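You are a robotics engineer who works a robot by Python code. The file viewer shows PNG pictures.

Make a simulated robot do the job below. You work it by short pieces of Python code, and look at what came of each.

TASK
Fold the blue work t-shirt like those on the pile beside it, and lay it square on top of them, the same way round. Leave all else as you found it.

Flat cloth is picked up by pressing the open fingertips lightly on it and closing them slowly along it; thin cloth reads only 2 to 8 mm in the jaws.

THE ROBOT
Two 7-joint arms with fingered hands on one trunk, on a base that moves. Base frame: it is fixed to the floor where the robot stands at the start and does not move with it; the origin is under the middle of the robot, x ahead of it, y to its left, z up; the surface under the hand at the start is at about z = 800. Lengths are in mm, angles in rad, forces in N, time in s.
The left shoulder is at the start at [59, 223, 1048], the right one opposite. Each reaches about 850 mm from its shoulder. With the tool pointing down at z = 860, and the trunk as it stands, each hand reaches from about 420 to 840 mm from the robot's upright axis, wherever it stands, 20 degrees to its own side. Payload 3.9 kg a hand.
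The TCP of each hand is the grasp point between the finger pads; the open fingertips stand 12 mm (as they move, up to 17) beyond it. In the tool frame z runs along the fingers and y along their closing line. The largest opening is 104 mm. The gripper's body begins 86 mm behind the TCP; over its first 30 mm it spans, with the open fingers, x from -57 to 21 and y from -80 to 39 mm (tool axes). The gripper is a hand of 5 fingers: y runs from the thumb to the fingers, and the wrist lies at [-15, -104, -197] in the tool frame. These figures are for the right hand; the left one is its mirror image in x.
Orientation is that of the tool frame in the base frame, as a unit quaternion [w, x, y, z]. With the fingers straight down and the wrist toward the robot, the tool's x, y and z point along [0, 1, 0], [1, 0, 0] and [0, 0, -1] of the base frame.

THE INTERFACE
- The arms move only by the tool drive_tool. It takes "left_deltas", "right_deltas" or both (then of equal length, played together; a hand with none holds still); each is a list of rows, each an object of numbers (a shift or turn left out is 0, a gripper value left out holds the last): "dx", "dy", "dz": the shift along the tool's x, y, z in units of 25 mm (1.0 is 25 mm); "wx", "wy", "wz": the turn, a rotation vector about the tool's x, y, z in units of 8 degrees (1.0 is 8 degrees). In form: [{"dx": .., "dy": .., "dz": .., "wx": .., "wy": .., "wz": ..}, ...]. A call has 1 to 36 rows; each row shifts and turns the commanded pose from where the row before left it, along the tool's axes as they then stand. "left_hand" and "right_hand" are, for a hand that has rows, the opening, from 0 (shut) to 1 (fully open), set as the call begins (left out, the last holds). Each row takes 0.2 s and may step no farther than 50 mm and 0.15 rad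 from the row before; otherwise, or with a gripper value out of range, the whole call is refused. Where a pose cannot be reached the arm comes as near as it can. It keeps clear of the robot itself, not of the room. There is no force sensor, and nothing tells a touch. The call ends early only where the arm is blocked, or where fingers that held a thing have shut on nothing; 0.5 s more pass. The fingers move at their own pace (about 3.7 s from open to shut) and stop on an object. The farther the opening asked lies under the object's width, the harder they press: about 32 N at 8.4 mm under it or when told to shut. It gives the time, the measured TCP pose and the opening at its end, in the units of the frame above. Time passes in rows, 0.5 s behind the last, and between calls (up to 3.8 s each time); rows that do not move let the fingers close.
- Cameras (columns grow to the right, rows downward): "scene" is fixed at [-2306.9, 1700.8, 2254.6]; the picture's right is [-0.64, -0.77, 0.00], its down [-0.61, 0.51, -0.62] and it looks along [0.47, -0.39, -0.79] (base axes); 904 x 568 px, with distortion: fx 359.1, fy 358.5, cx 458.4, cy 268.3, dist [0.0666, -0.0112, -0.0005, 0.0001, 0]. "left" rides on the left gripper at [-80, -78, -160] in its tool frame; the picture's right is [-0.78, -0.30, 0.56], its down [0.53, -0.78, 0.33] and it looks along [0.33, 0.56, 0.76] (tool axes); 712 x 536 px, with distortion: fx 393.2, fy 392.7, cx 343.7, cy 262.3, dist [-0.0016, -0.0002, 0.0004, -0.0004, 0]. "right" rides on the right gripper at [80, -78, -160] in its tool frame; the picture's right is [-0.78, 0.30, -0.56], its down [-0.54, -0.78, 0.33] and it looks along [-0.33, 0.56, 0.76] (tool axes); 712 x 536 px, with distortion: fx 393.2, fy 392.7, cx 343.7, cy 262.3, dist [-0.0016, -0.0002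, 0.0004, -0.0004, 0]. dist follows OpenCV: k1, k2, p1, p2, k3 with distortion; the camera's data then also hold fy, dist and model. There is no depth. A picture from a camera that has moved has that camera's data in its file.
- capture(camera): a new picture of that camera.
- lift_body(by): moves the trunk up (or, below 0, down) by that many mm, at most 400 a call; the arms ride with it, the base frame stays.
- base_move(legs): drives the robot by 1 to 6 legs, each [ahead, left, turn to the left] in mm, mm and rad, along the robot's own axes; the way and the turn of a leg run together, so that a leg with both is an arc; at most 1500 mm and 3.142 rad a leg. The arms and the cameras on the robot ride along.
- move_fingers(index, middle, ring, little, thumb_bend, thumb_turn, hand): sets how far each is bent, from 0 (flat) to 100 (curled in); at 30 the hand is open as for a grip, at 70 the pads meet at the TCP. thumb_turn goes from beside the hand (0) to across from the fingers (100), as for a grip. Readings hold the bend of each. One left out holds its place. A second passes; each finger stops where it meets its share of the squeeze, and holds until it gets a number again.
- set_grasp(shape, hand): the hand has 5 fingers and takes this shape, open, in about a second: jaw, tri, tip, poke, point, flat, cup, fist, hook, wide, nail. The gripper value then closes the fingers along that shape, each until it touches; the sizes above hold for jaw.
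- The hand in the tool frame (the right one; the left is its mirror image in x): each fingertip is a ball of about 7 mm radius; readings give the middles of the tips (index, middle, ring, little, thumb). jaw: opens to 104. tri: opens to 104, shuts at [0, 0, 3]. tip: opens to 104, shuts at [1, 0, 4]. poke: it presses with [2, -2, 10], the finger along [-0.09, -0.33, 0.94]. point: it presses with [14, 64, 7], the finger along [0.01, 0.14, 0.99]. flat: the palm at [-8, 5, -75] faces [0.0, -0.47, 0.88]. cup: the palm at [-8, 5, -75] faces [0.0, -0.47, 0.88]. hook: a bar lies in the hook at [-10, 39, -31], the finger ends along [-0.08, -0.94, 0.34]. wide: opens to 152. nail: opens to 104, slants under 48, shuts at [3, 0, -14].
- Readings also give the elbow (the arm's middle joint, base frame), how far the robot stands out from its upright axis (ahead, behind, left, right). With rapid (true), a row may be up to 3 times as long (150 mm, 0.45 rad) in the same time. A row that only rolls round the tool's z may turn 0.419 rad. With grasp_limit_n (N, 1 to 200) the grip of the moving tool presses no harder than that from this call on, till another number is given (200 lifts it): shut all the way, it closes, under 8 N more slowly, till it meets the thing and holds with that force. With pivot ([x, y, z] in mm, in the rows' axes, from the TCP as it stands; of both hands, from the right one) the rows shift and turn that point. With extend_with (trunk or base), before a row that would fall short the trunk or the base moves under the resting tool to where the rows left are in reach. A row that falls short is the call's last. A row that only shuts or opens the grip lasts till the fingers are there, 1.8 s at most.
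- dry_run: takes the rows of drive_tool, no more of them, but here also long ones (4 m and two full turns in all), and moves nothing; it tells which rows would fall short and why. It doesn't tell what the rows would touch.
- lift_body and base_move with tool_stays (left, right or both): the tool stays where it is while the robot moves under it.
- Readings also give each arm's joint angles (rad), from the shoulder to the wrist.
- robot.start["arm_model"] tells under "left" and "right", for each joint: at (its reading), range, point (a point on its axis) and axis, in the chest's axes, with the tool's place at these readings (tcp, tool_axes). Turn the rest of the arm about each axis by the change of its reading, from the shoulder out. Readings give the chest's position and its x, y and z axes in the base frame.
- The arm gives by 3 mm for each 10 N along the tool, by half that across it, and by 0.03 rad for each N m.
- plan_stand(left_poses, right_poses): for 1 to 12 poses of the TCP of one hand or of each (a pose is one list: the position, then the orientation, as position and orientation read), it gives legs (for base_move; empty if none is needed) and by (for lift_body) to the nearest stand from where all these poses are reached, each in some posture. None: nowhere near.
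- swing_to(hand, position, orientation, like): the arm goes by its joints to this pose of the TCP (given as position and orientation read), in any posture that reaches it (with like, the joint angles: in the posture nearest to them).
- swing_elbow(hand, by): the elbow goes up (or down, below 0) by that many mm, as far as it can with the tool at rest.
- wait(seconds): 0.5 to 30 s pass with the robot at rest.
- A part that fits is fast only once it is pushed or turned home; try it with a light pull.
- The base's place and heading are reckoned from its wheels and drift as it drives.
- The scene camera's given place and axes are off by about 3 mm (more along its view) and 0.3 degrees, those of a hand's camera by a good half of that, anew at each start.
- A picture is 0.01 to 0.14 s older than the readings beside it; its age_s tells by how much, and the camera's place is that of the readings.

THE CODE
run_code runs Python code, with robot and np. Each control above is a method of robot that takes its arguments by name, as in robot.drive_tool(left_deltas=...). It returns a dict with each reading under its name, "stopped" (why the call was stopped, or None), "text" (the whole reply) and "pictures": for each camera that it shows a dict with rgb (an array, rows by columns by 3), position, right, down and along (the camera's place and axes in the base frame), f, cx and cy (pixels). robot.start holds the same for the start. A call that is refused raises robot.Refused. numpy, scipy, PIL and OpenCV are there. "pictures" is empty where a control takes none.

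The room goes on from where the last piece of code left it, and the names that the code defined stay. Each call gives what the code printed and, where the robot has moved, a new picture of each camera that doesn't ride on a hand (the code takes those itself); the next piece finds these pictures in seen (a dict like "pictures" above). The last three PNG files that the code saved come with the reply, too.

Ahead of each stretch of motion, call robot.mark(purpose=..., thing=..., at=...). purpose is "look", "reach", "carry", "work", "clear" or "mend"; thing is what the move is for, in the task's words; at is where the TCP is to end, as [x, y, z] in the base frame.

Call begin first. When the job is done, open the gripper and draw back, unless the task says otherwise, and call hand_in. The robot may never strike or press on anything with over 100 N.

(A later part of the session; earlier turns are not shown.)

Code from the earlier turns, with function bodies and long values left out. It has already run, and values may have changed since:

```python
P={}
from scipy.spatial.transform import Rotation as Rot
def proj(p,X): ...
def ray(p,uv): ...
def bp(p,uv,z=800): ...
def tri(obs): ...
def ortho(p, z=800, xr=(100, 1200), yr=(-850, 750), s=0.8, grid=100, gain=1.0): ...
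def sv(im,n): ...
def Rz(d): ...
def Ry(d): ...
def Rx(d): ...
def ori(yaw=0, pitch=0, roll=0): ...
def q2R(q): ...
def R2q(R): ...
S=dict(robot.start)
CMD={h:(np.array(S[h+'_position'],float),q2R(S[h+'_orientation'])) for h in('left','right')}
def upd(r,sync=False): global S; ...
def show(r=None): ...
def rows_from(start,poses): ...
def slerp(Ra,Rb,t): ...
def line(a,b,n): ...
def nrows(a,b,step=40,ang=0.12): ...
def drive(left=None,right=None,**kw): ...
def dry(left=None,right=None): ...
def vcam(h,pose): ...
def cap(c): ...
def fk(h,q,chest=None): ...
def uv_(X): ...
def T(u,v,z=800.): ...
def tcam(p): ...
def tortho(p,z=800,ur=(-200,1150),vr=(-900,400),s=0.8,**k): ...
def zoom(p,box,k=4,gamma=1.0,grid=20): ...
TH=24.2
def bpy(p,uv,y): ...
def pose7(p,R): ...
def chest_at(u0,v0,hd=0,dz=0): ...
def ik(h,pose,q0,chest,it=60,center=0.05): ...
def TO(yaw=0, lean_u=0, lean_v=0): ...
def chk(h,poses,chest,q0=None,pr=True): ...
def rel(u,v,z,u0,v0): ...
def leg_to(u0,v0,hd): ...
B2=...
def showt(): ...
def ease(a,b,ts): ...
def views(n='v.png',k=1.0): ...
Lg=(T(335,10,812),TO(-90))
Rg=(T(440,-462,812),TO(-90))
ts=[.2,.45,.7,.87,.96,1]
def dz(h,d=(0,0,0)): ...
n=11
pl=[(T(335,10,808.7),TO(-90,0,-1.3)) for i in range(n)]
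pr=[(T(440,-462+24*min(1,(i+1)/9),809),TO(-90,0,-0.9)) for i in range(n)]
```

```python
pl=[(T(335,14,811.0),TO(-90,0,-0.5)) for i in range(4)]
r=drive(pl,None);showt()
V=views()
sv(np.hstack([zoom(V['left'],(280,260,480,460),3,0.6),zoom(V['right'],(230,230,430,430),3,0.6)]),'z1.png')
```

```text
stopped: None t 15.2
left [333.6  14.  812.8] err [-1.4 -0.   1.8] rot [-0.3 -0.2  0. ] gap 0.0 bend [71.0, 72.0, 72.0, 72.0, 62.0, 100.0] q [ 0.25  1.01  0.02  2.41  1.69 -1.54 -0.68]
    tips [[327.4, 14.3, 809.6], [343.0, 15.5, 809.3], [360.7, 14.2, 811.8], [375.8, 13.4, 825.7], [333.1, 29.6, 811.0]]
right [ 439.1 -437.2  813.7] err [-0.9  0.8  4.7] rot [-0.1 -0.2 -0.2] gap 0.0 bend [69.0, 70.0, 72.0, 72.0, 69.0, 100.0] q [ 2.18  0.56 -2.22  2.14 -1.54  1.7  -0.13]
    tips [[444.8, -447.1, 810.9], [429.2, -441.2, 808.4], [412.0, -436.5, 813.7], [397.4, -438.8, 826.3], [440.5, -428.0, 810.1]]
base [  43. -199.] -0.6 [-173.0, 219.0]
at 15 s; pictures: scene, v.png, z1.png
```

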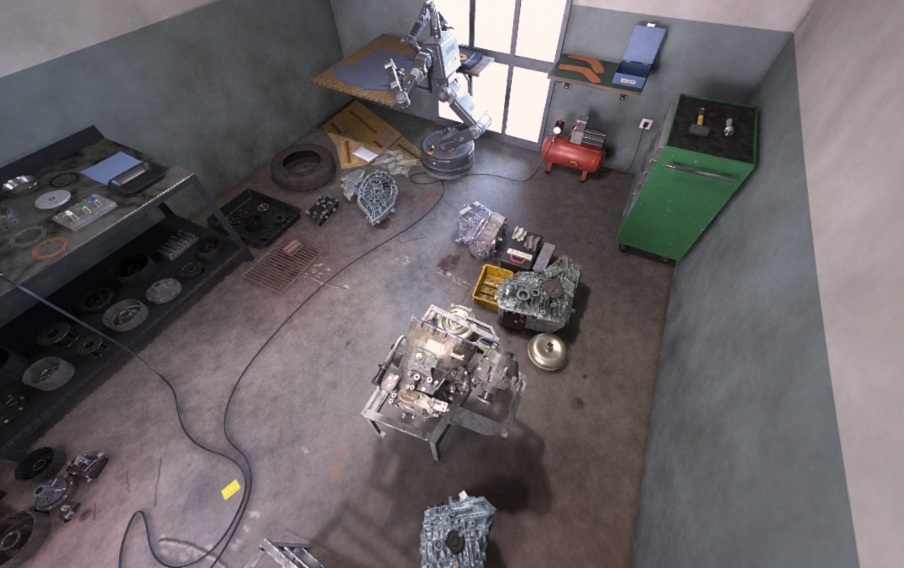

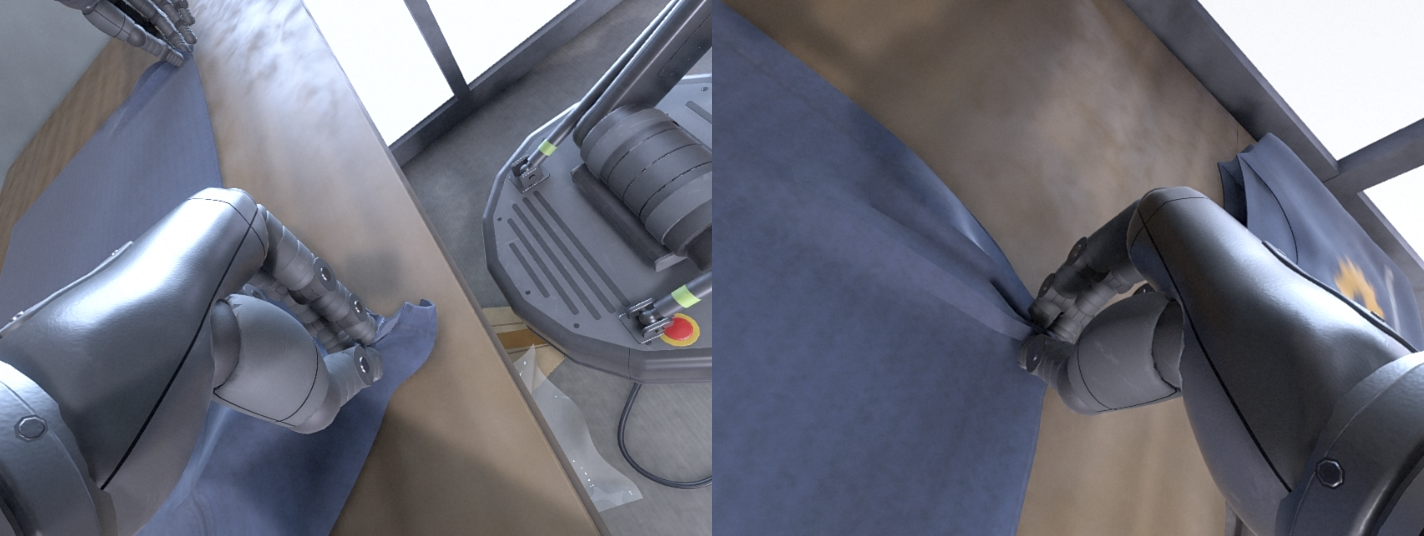

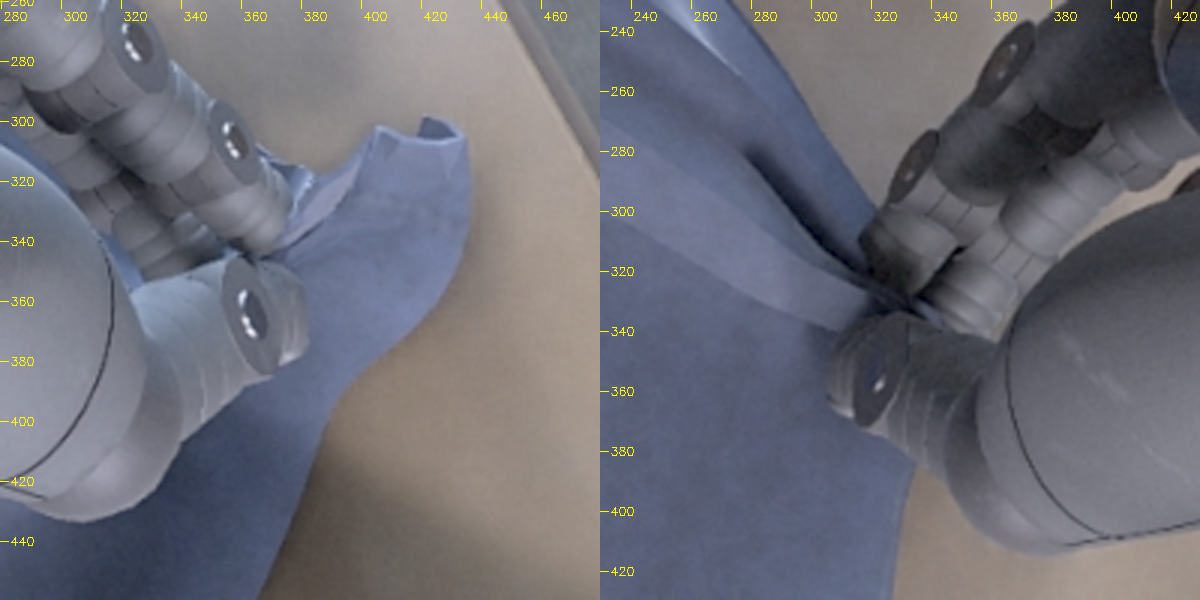

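```python
UF=530.5
def arc(u_g,u_e,v0,v1,hgt,z0,z1,ths,oris):
    out=[]
    for th,o in zip(ths,oris):
        t=(1-np.cos(np.radians(th)))/2
        out.append((T(u_g+(u_e-u_g)*t,v0+(v1-v0)*t,z0+(z1-z0)*t+hgt*np.sin(np.radians(th))),o))
    return out
ths=[4,11,20,30,40,50,60,70,80,90]
robot.mark(purpose='work',thing='fold the near side of the blue t-shirt in',at=T(720,18,820).tolist())
pl=arc(335,720,14,18,165,811,820,ths,[TO(-90)]*10)
pr=arc(440,614,-434,-430,80,811,820,ths,[TO(-90)]*10)
r=drive(pl,pr);showt()
V=views()
sv(zoom(cap('scene'),(320,20,450,120),9,0.7,10),'z1.png')
```

```text
stopped: None t 18.3
left [526.8  16.6 979.9] err [-0.7  0.6 -0.6] rot [-0.1 -0.1  0. ] gap 0.0 bend [71.0, 72.0, 72.0, 72.0, 62.0, 100.0] q [ 1.43  0.81 -0.66  1.62  1.86 -1.79 -0.69]
    tips [[520.6, 17.0, 976.7], [536.2, 18.1, 976.4], [553.9, 16.8, 978.9], [569.1, 15.9, 992.8], [526.4, 32.2, 978.3]]
right [ 526.7 -431.6  895.1] err [-0.3  0.4 -0.4] rot [ 0.  -0.1 -0.2] gap 0.0 bend [70.0, 70.0, 72.0, 72.0, 69.0, 100.0] q [ 2.28  0.51 -2.14  1.81 -1.45  1.79 -0.47]
    tips [[532.4, -441.4, 892.1], [516.7, -436.7, 889.2], [499.6, -430.9, 895.1], [485.0, -433.5, 907.7], [528.1, -422.3, 891.7]]
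base [  43. -199.] -0.6 [-173.0, 219.0]
at 19 s; pictures: scene, v.png, z1.png
```

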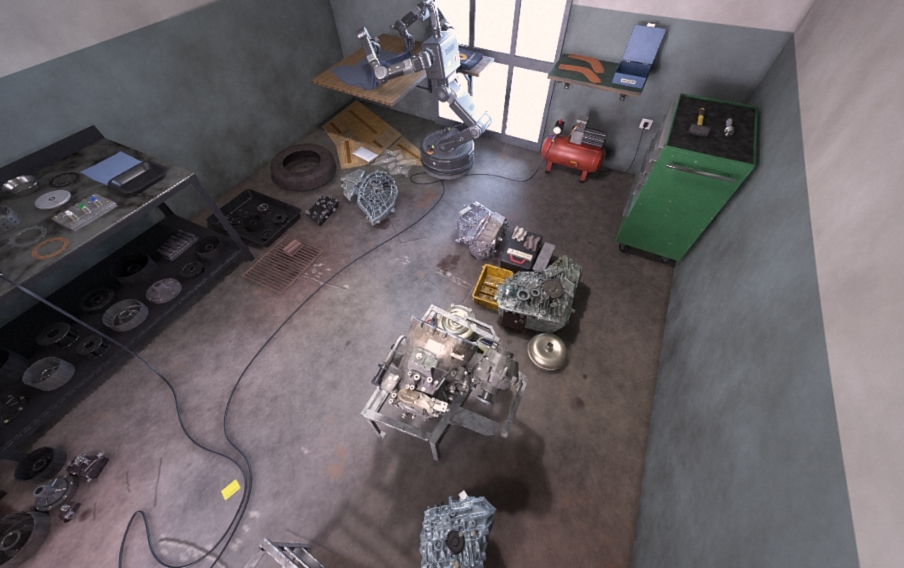

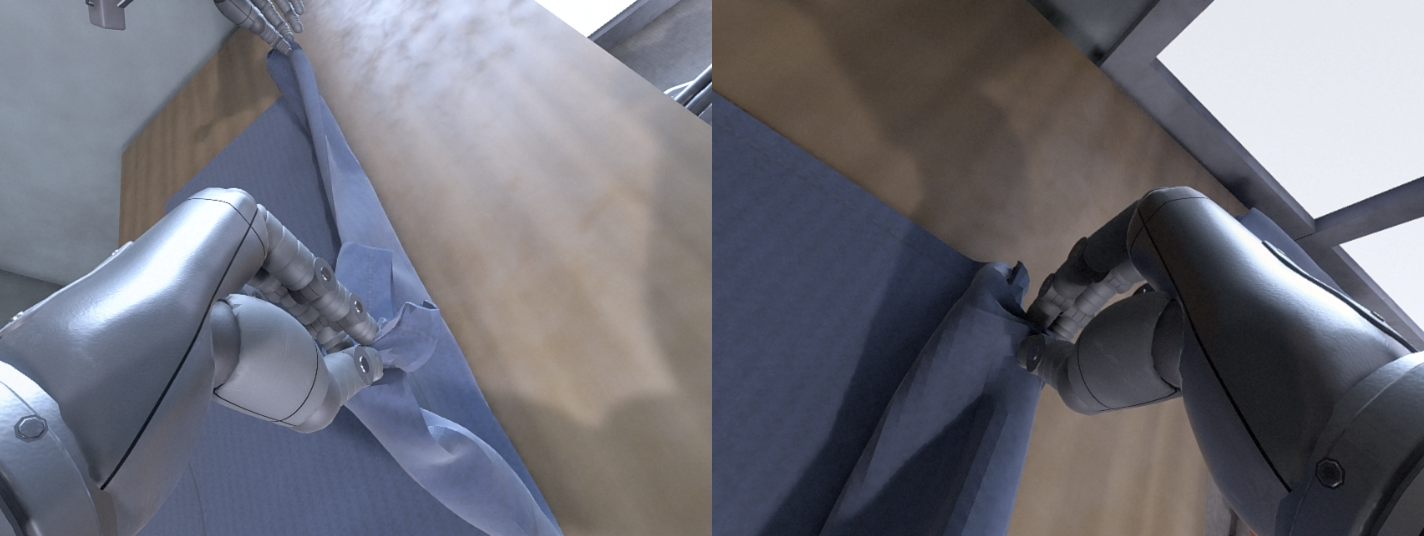

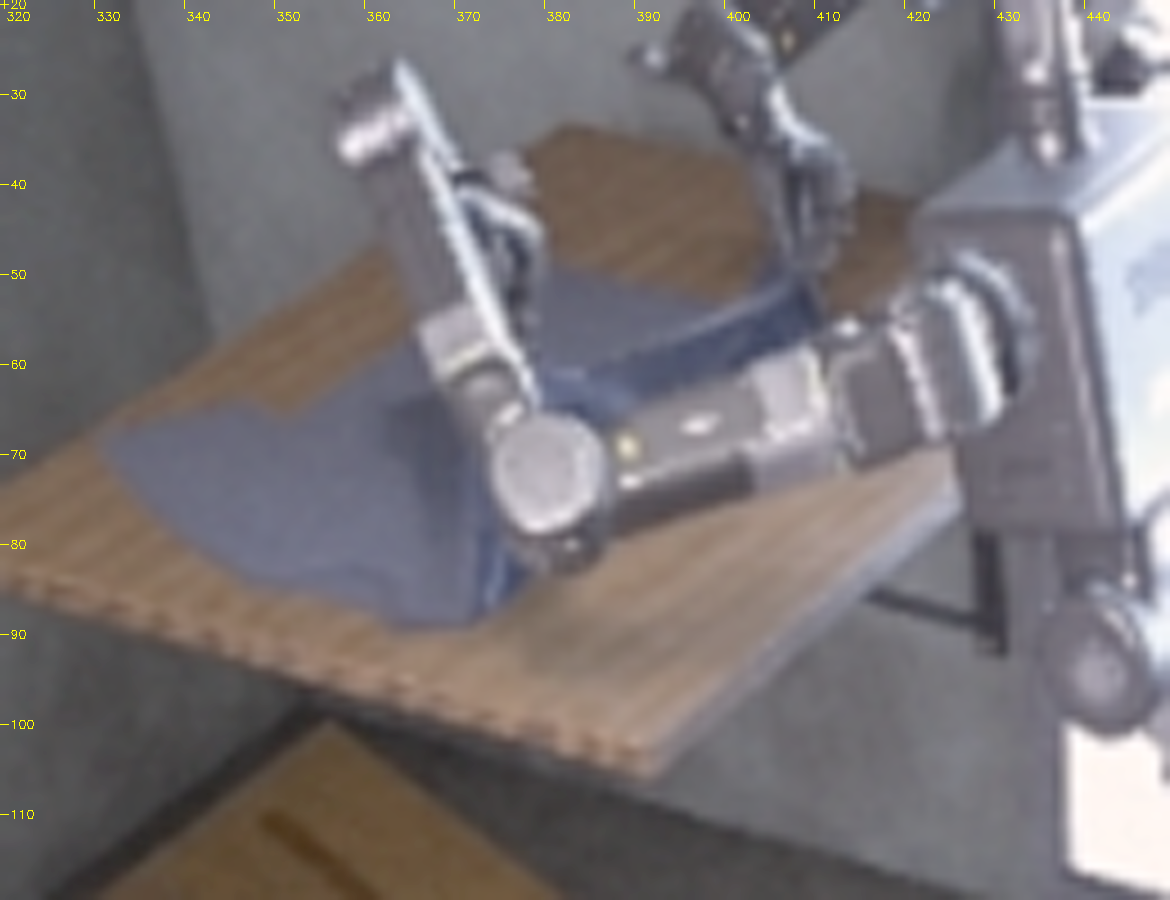

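```python
ths=[100,110,120,130,140,150,159,167,174]
n=len(ths)
pl=arc(335,720,14,18,165,811,814,ths,[TO(-90+15*(i+1)/n) for i in range(n)])
pr=arc(440,614,-434,-430,80,811,818,ths,[TO(-90,-12*(i+1)/n) for i in range(n)])
t=dry(pl,pr);print(t)
if 'every row' in t:
    r=drive(pl,pr);showt()
    V=views()
    sv(np.vstack([tortho(V[c],806,(450,950),(-600,250),1.4,grid=50,gain=1.4) for c in V]),'m.png')
```

```text
every row is in reach
left fingertips at the last pose, as now bent (base frame): [[643.0, 308.0, 829.0], [654.0, 318.0, 828.0], [668.0, 328.0, 831.0], [681.0, 338.0, 844.0], [637.0, 322.0, 830.0]]
right fingertips at the last pose, as now bent (base frame): [[742.0, -147.0, 822.0], [727.0, -150.0, 823.0], [711.0, -152.0, 831.0], [701.0, -158.0, 847.0], [731.0, -133.0, 823.0]]
stopped: None t 21.7
left [718.2  19.  831.6] err [-0.8  1.   0.4] rot [-0.2 -0.1  0.2] gap 0.0 bend [71.0, 72.0, 72.0, 72.0, 62.0, 100.0] q [ 1.47  0.43 -0.79  0.7   1.49 -1.51 -1.14]
    tips [[712.1, 17.7, 828.4], [726.9, 22.9, 828.1], [744.3, 26.3, 830.6], [759.2, 29.3, 844.3], [713.7, 33.9, 829.9]]
right [ 612.8 -429.8  825.7] err [-0.7  0.3 -0.6] rot [-0.1 -0.3 -0. ] gap 0.0 bend [70.0, 70.0, 72.0, 72.0, 69.0, 100.0] q [ 2.    0.28 -2.17  1.19 -1.47  1.79 -0.88]
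    tips [[617.8, -439.6, 821.6], [601.9, -434.9, 822.0], [586.3, -429.1, 831.3], [574.6, -431.7, 846.6], [613.5, -420.5, 822.1]]
base [  43. -199.] -0.6 [-173.0, 219.0]
at 22 s; pictures: scene, v.png, m.png
```

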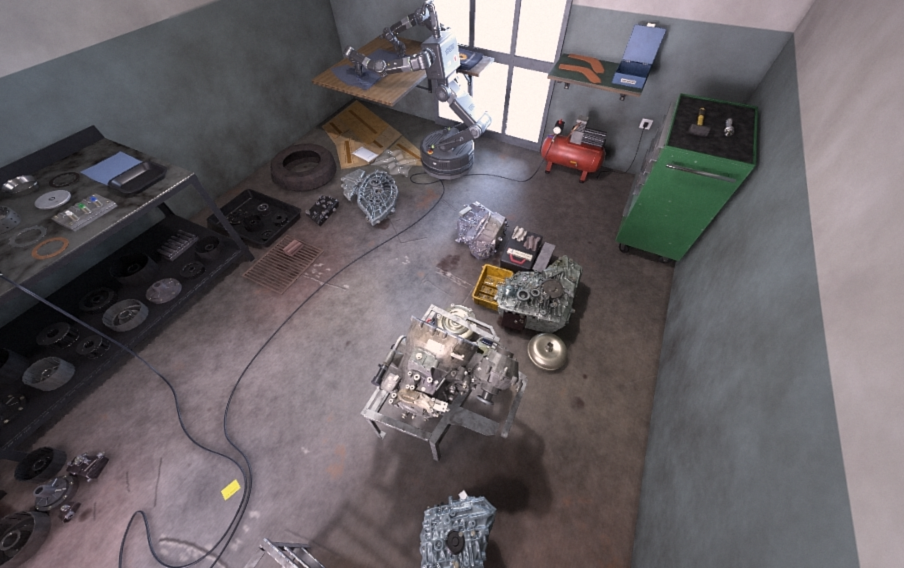

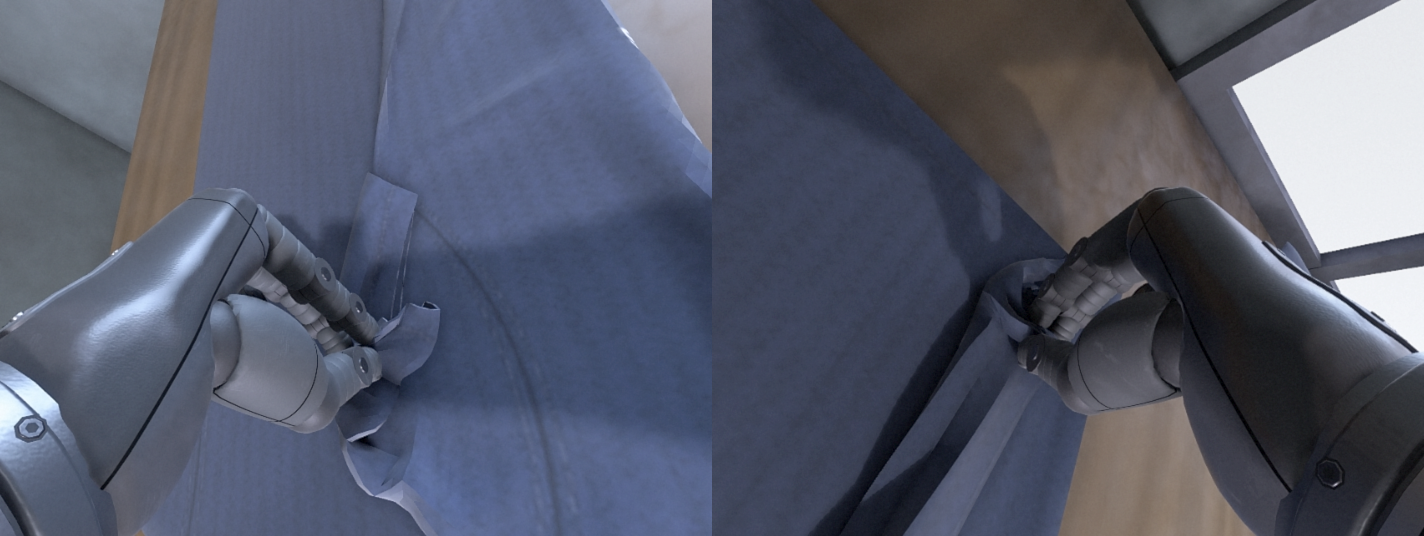

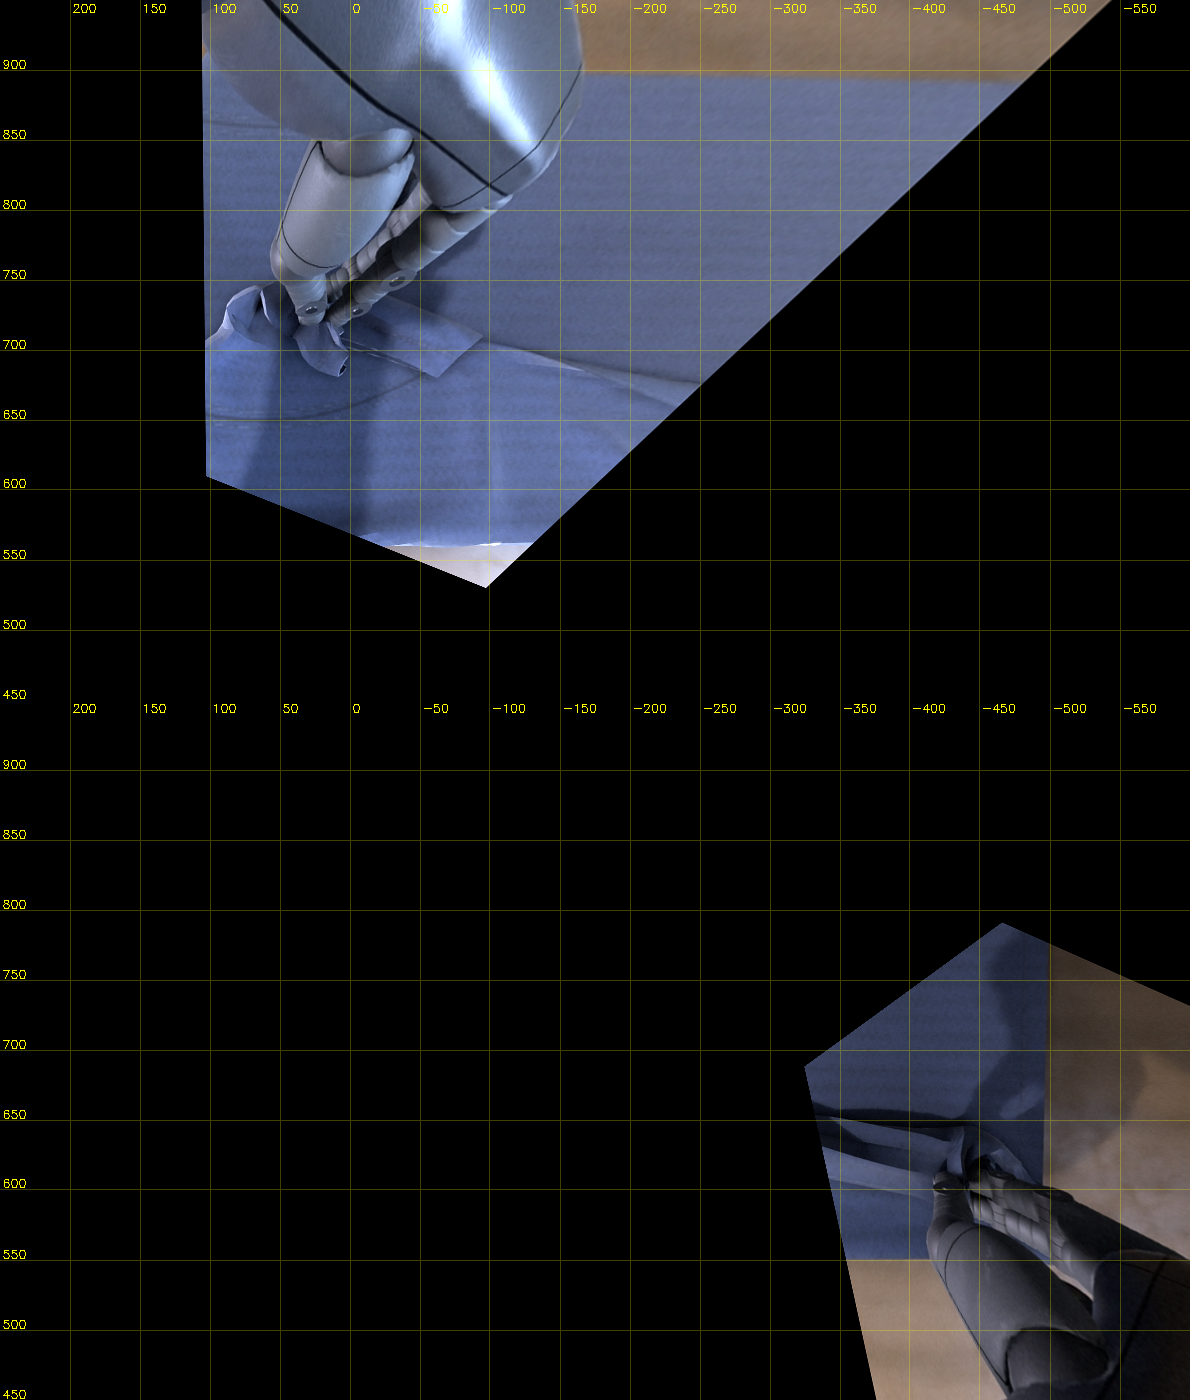

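```python
sc2=cap('scene')
a=zoom(P['scene'],(320,30,400,100),9,0.7,10);b=zoom(sc2,(320,30,400,100),9,0.7,10)
sv(np.hstack([a,b]),'z1.png')
sv(np.vstack([tortho(V['left'],802.5,(500,1100),(-600,250),1.2,grid=50,gain=1.4),tortho(B2['left'],802.5,(500,1100),(-900,-50),1.2,grid=50,gain=1.4)]),'m.png')
sv(zoom(V['left'],(280,150,520,536),3,0.7),'z2.png')
```

```text
at 22 s; pictures: z1.png, m.png, z2.png
```

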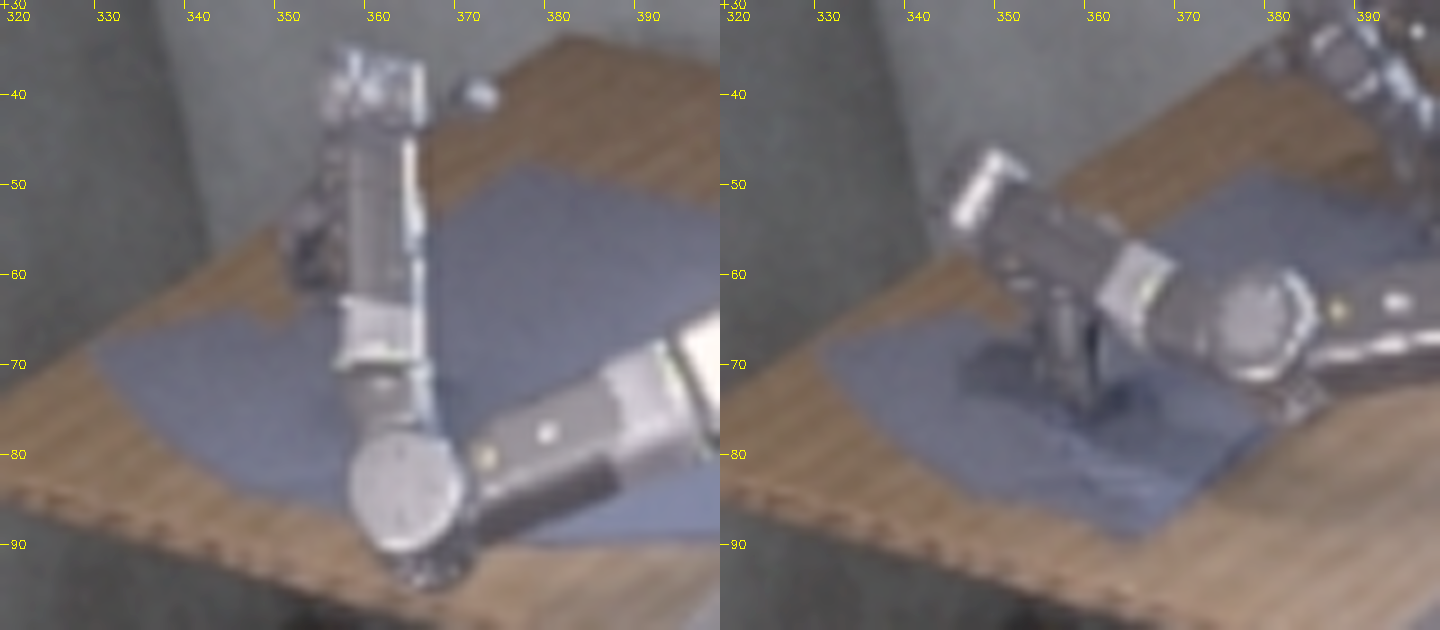

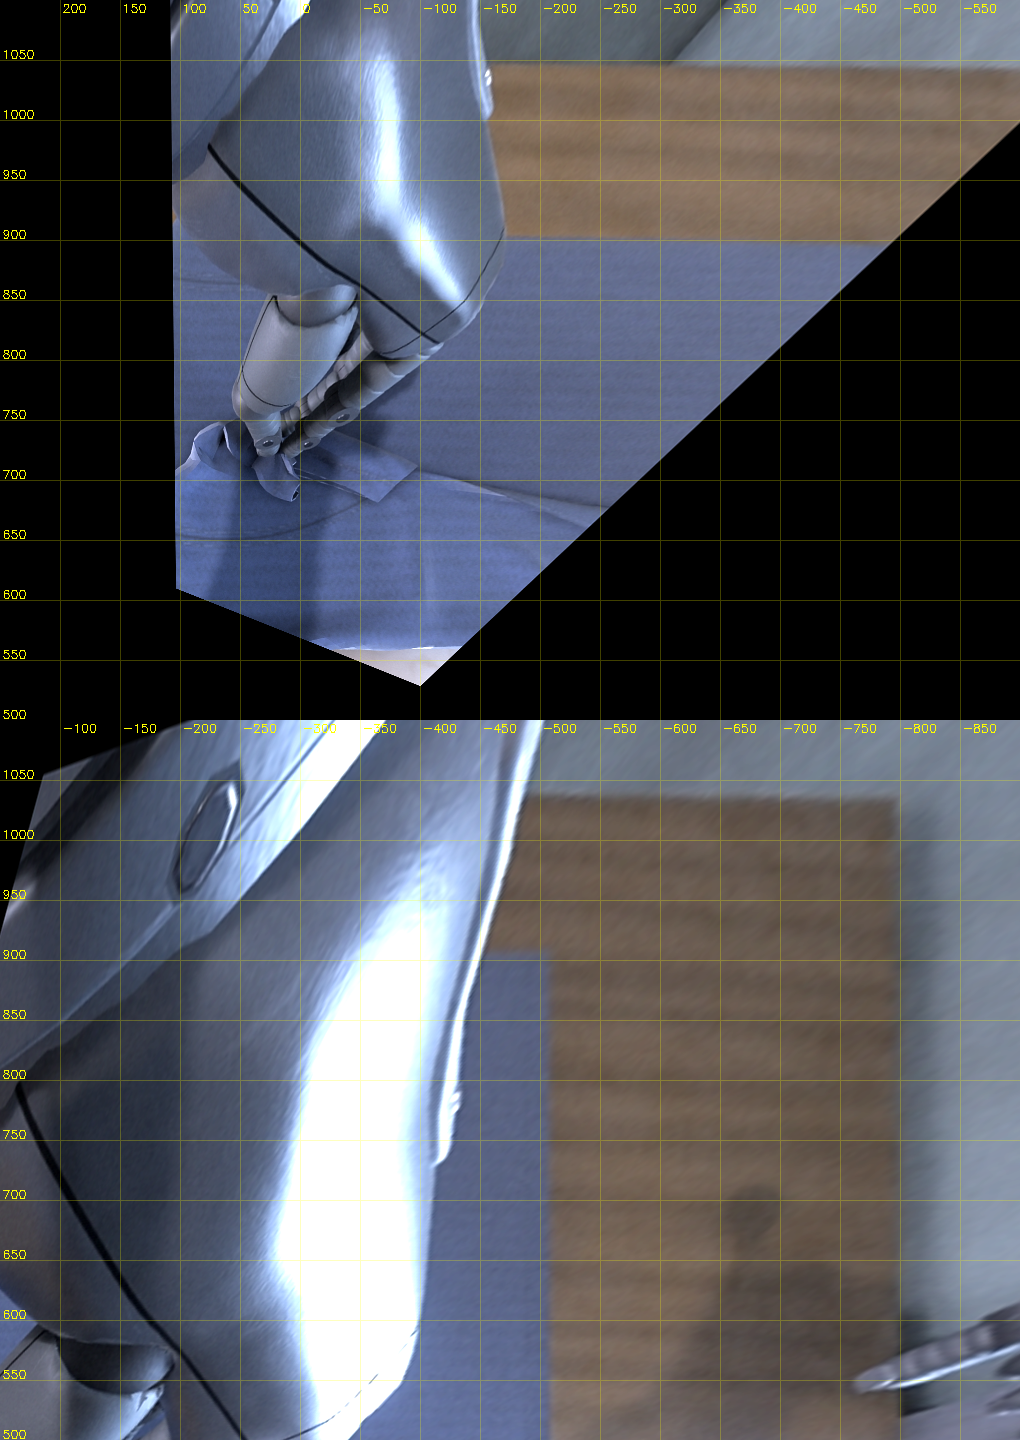

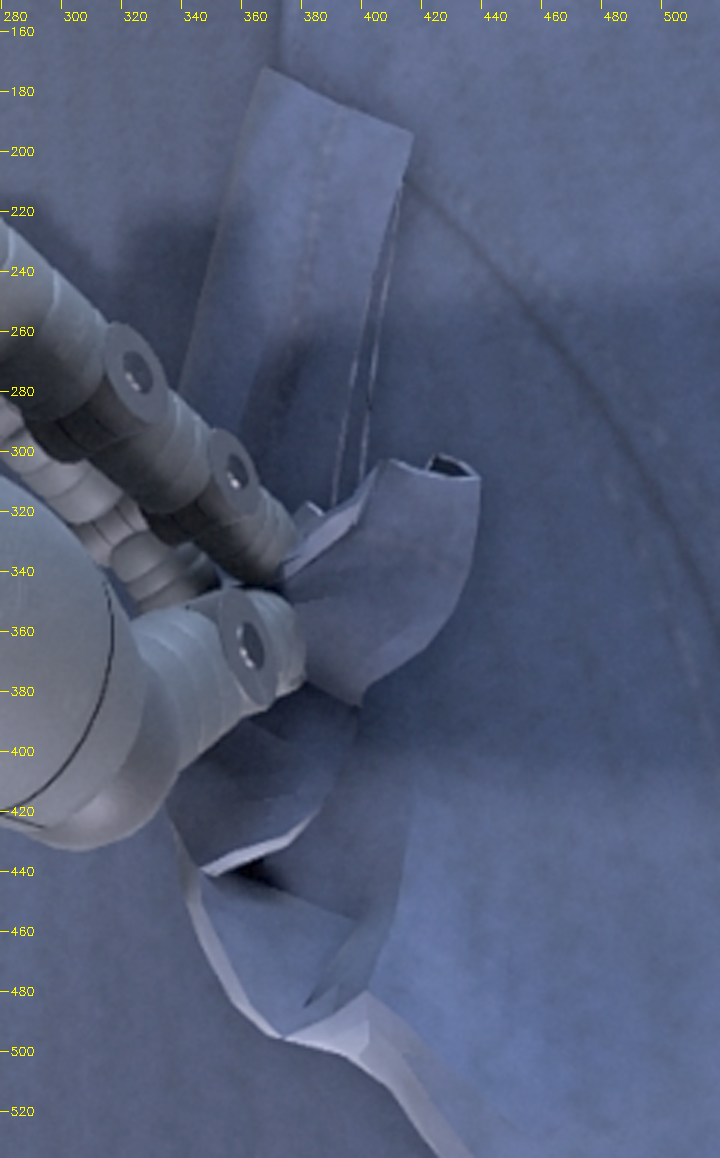

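```python
from scipy.interpolate import PchipInterpolator
def tp(h): return uv_(CMD[h][0])
def spline(h,way,n,prof=None):
    # way: list of (u,v,z,R); smooth path from the commanded pose, n rows
    pts=np.array([tp(h)]+[w[:3] for w in way],float);Rs=[CMD[h][1]]+[w[3] for w in way]
    s=np.arange(len(pts));f=PchipInterpolator(s,pts)
    out=[]
    for i in range(1,n+1):
        t=i/n if prof is None else prof(i/n)
        x=t*s[-1];k=min(int(x),len(pts)-2)
        out.append((T(*f(x)),slerp(Rs[k],Rs[k+1],x-k)))
    return out
robot.mark(purpose='mend',thing='near side fold of the blue t-shirt, too far in',at=T(505,18,978).tolist())
pl=spline('left',[(690,18,905,TO(-80)),(625,18,975,TO(-85)),(560,18,1003,TO(-90)),(505,18,978,TO(-90))],12)
pr=spline('right',[(603,-430,860,TO(-90,-10)),(580,-430,890,TO(-90,-10)),(548,-430,902,TO(-90,-10)),(503,-430,878,TO(-90,-10))],12)
t=dry(pl,pr);print(t)
if 'every row' in t:
    r=drive(pl,pr);showt()
    V=views()
    sv(np.vstack([tortho(V[c],803,(450,950),(-600,250),1.4,grid=50,gain=1.4) for c in V]),'m.png')
```

```text
every row is in reach
left fingertips at the last pose, as now bent (base frame): [[446.0, 221.0, 975.0], [460.0, 228.0, 974.0], [476.0, 234.0, 977.0], [491.0, 240.0, 990.0], [445.0, 237.0, 976.0]]
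right fingertips at the last pose, as now bent (base frame): [[642.0, -193.0, 874.0], [626.0, -195.0, 874.0], [610.0, -197.0, 882.0], [599.0, -204.0, 898.0], [631.0, -178.0, 874.0]]
stopped: None t 24.7
left [503.2  18.3 978. ] err [-1.8  0.3  0. ] rot [-0.2  0.1  0. ] gap 0.0 bend [71.0, 72.0, 72.0, 72.0, 62.0, 100.0] q [ 1.43  0.89 -0.7   1.72  1.92 -1.73 -0.66]
    tips [[497.0, 18.7, 974.8], [512.6, 19.8, 974.5], [530.3, 18.5, 976.9], [545.6, 17.6, 990.7], [502.8, 33.9, 976.3]]
right [ 502.2 -429.9  877.5] err [-0.8  0.1 -0.5] rot [-0.1  0.2  0. ] gap 0.0 bend [70.0, 70.0, 72.0, 72.0, 69.0, 100.0] q [ 2.23  0.49 -2.15  1.77 -1.36  1.84 -0.56]
    tips [[507.4, -439.7, 873.5], [491.4, -435.0, 873.5], [475.5, -429.4, 882.4], [463.5, -431.9, 897.4], [503.0, -420.6, 873.9]]
base [  43. -199.] -0.6 [-173.0, 219.0]
at 25 s; pictures: scene, v.png, m.png
```

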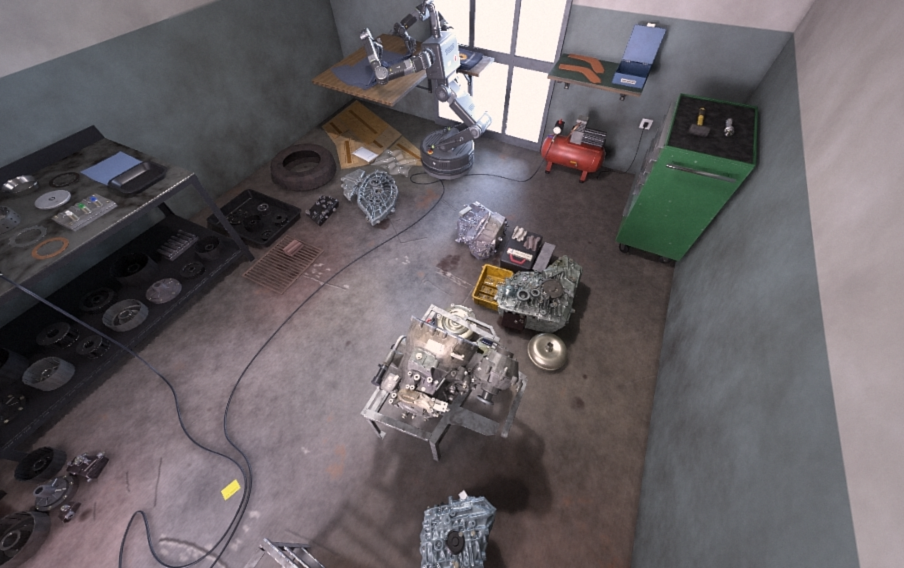

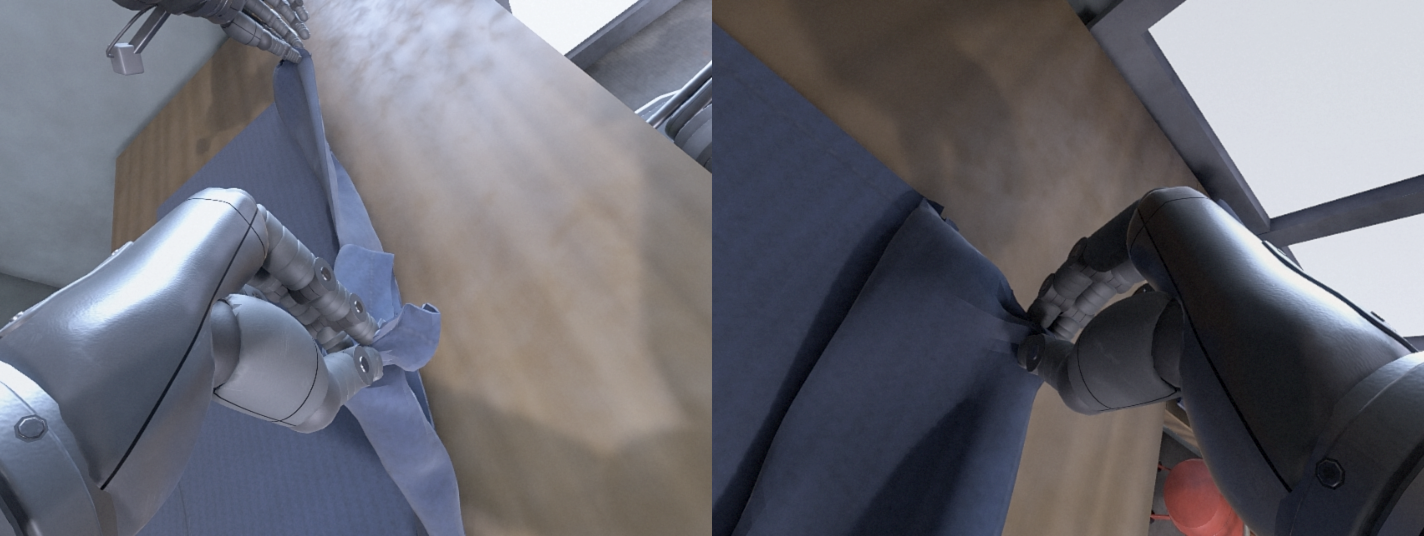

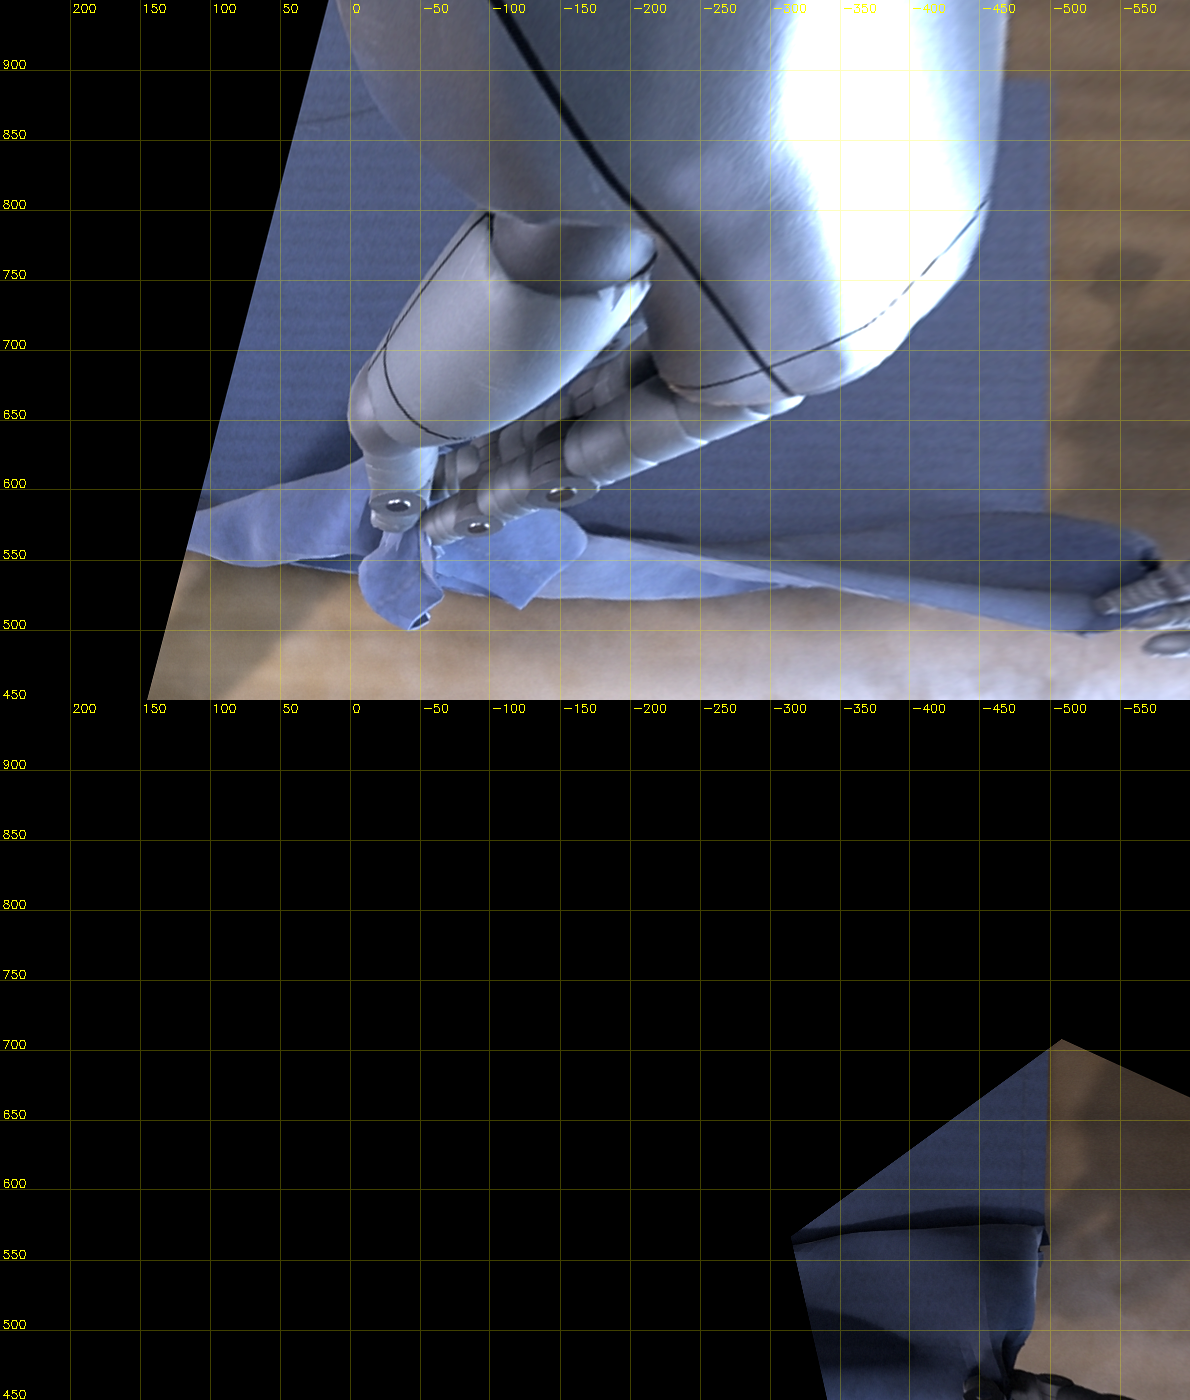

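```python
robot.mark(purpose='mend',thing='near side fold of the blue t-shirt, too far in',at=T(440,18,955).tolist())
pl=spline('left',[(495,18,1032,TO(-90)),(465,18,1003,TO(-90)),(440,18,955,TO(-90))],9)
pr=spline('right',[(482,-430,912,TO(-90,-10)),(466,-430,888,TO(-90,-10)),(455,-430,856,TO(-90,-10))],9)
t=dry(pl,pr);print(t)
if 'every row' in t:
    r=drive(pl,pr);showt()
    V=views()
    sv(np.vstack([tortho(V[c],803,(350,950),(-600,250),1.2,grid=50,gain=1.4) for c in V]),'m.png')
```

```text
every row is in reach
left fingertips at the last pose, as now bent (base frame): [[387.0, 194.0, 952.0], [401.0, 201.0, 951.0], [417.0, 208.0, 954.0], [432.0, 213.0, 967.0], [385.0, 210.0, 953.0]]
right fingertips at the last pose, as now bent (base frame): [[598.0, -212.0, 852.0], [582.0, -215.0, 852.0], [566.0, -217.0, 860.0], [555.0, -224.0, 876.0], [587.0, -197.0, 852.0]]
stopped: None t 27.3
left [438.2  18.8 955.2] err [-1.8  0.8  0.2] rot [-0.2  0.1  0. ] gap 0.0 bend [71.0, 72.0, 72.0, 72.0, 62.0, 100.0] q [ 1.3   1.07 -0.64  2.    2.   -1.62 -0.59]
    tips [[432.0, 19.2, 952.0], [447.6, 20.3, 951.7], [465.3, 19.0, 954.1], [480.6, 18.1, 967.9], [437.8, 34.4, 953.5]]
right [ 453.7 -429.6  855.1] err [-1.3  0.4 -0.9] rot [-0.1  0.2  0. ] gap 0.0 bend [70.0, 70.0, 72.0, 72.0, 69.0, 100.0] q [ 2.28  0.51 -2.21  1.96 -1.32  1.75 -0.41]
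    tips [[458.8, -439.4, 851.1], [442.9, -434.7, 851.1], [427.0, -429.0, 860.0], [415.0, -431.6, 875.0], [454.4, -420.3, 851.5]]
base [  43. -199.] -0.6 [-173.0, 219.0]
at 27 s; pictures: scene, v.png, m.png
```

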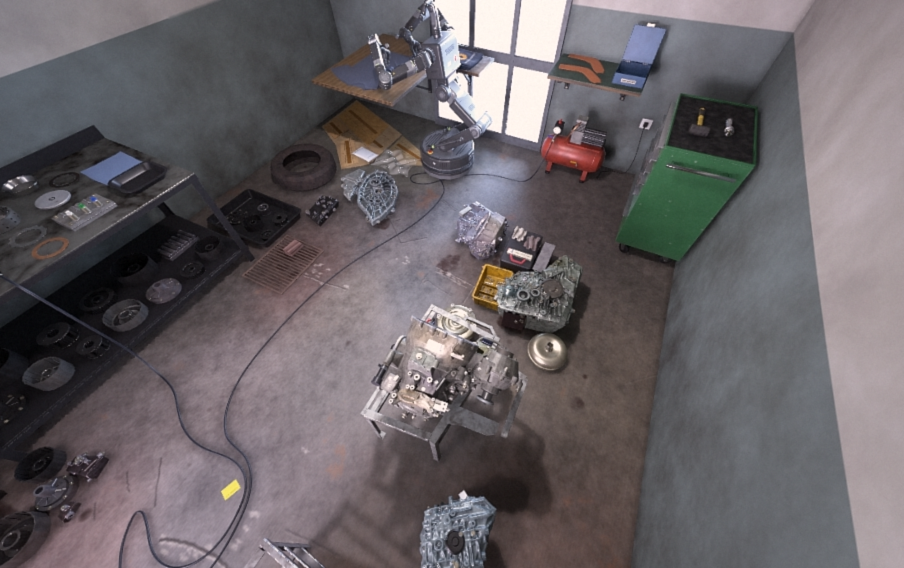

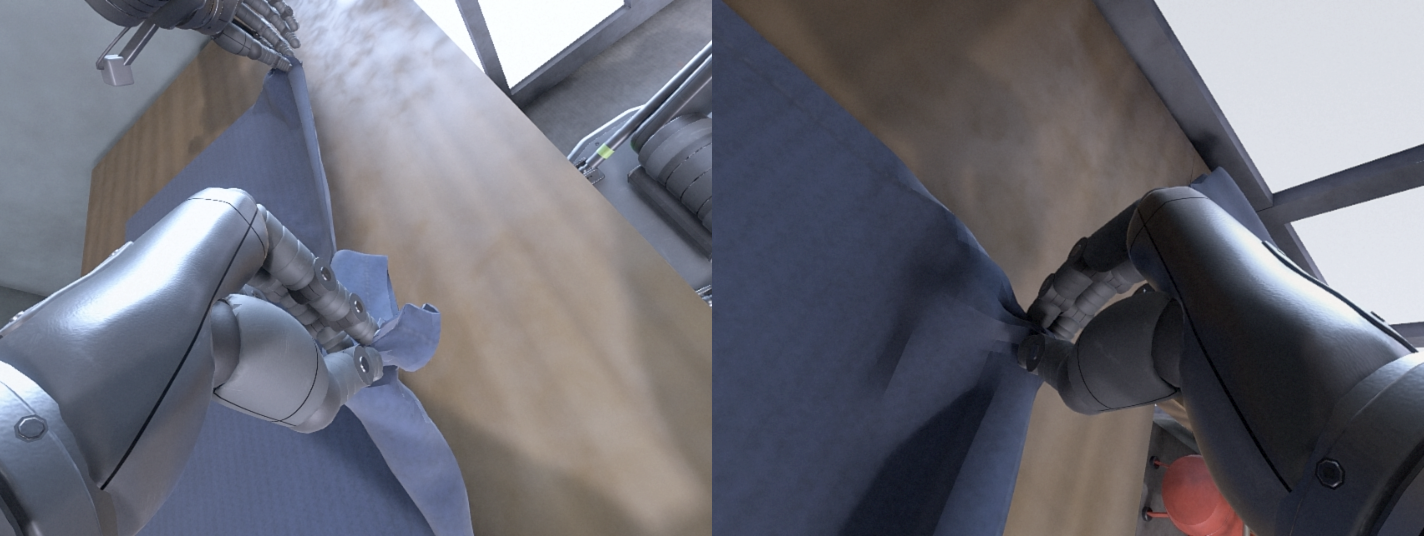

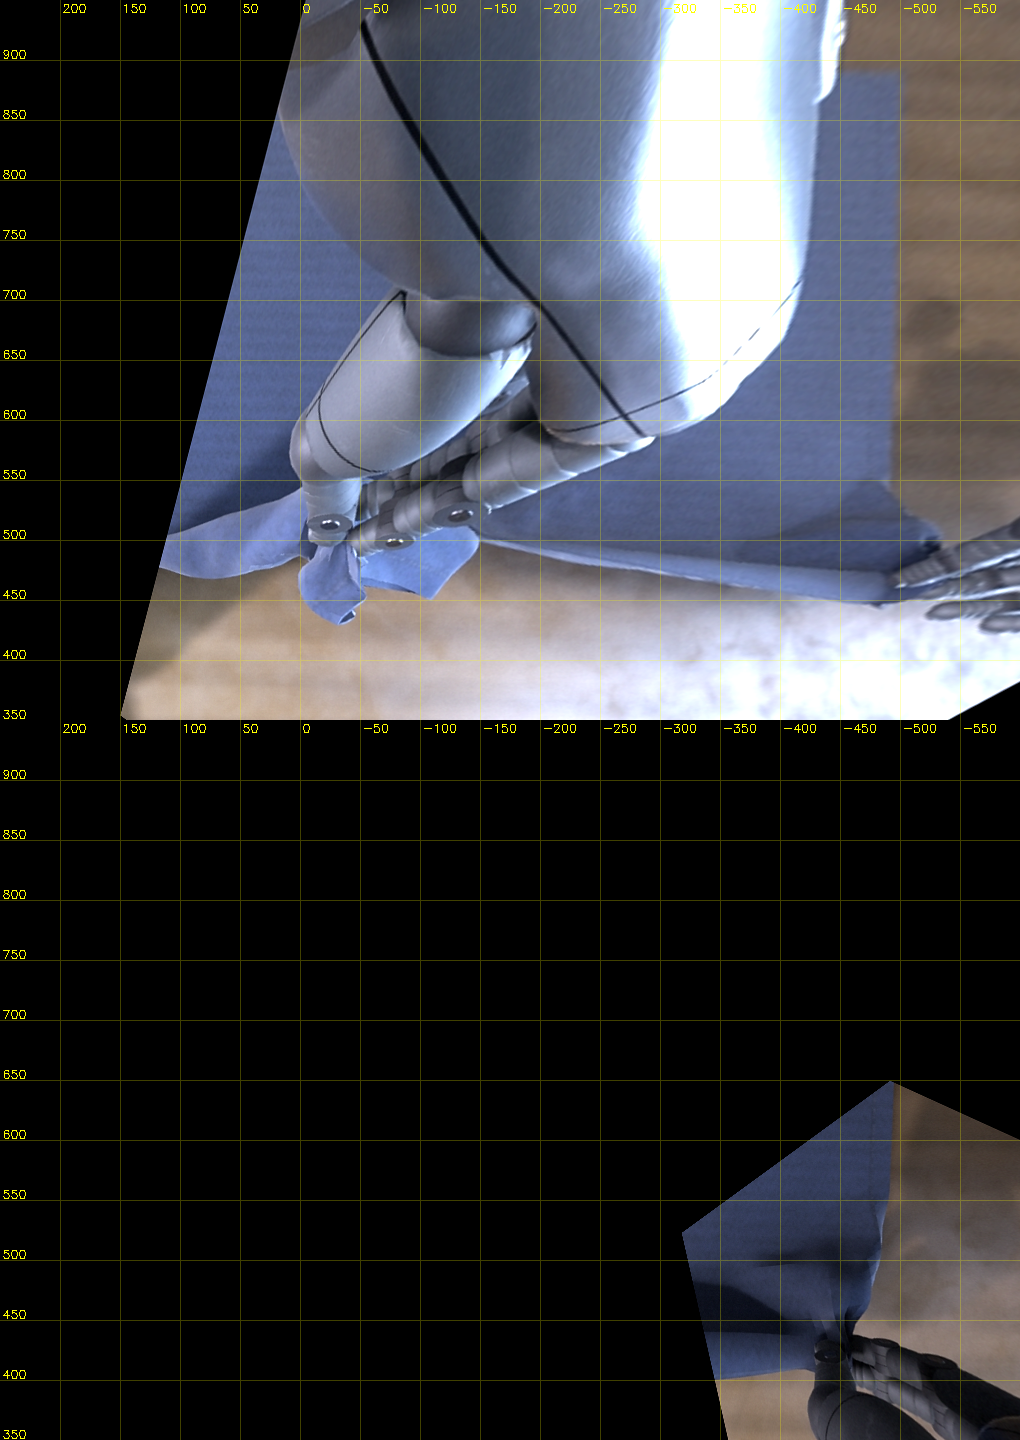

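```python
robot.mark(purpose='work',thing='fold the near side of the blue t-shirt in',at=T(640,18,828).tolist())
pl=spline('left',[(505,18,972,TO(-90,-4)),(570,18,945,TO(-90,-9)),(620,18,885,TO(-90,-14)),(640,18,828,TO(-90,-17))],12)
pr=spline('right',[(480,-432,872,TO(-90,-12)),(510,-434,870,TO(-90,-14)),(533,-436,848,TO(-90,-16)),(541,-438,824,TO(-90,-18))],12)
t=dry(pl,pr);print(t)
if 'every row' in t:
    r=drive(pl,pr);showt()
    V=views()
    sv(np.vstack([tortho(V[c],804,(450,950),(-600,250),1.4,grid=50,gain=1.4) for c in V]),'m.png')
```

```text
every row is in reach
left fingertips at the last pose, as now bent (base frame): [[569.0, 276.0, 827.0], [582.0, 283.0, 822.0], [598.0, 289.0, 819.0], [616.0, 296.0, 827.0], [567.0, 292.0, 827.0]]
right fingertips at the last pose, as now bent (base frame): [[679.0, -185.0, 819.0], [664.0, -187.0, 822.0], [648.0, -189.0, 832.0], [640.0, -195.0, 849.0], [668.0, -170.0, 821.0]]
stopped: None t 30.3
left [638.5  18.7 829. ] err [-1.5  0.7  1. ] rot [-0.2 -0.1 -0.1] gap 0.0 bend [71.0, 72.0, 72.0, 72.0, 62.0, 100.0] q [ 1.49  0.42 -0.9   0.63  1.69 -1.84 -1.22]
    tips [[631.6, 19.1, 827.8], [646.5, 20.2, 822.9], [664.1, 18.8, 820.1], [682.7, 17.8, 828.9], [637.7, 34.3, 827.5]]
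right [ 540.3 -438.6  823.5] err [-0.7 -0.6 -0.5] rot [ 0.2 -0.2 -0. ] gap 0.0 bend [70.0, 70.0, 72.0, 72.0, 69.0, 100.0] q [ 2.1   0.38 -2.24  1.48 -1.35  1.78 -0.77]
    tips [[544.9, -448.4, 818.9], [529.0, -443.7, 820.9], [514.5, -438.0, 831.9], [504.5, -440.7, 848.3], [540.6, -429.3, 819.9]]
base [  43. -199.] -0.6 [-173.0, 219.0]
at 30 s; pictures: scene, v.png, m.png
```

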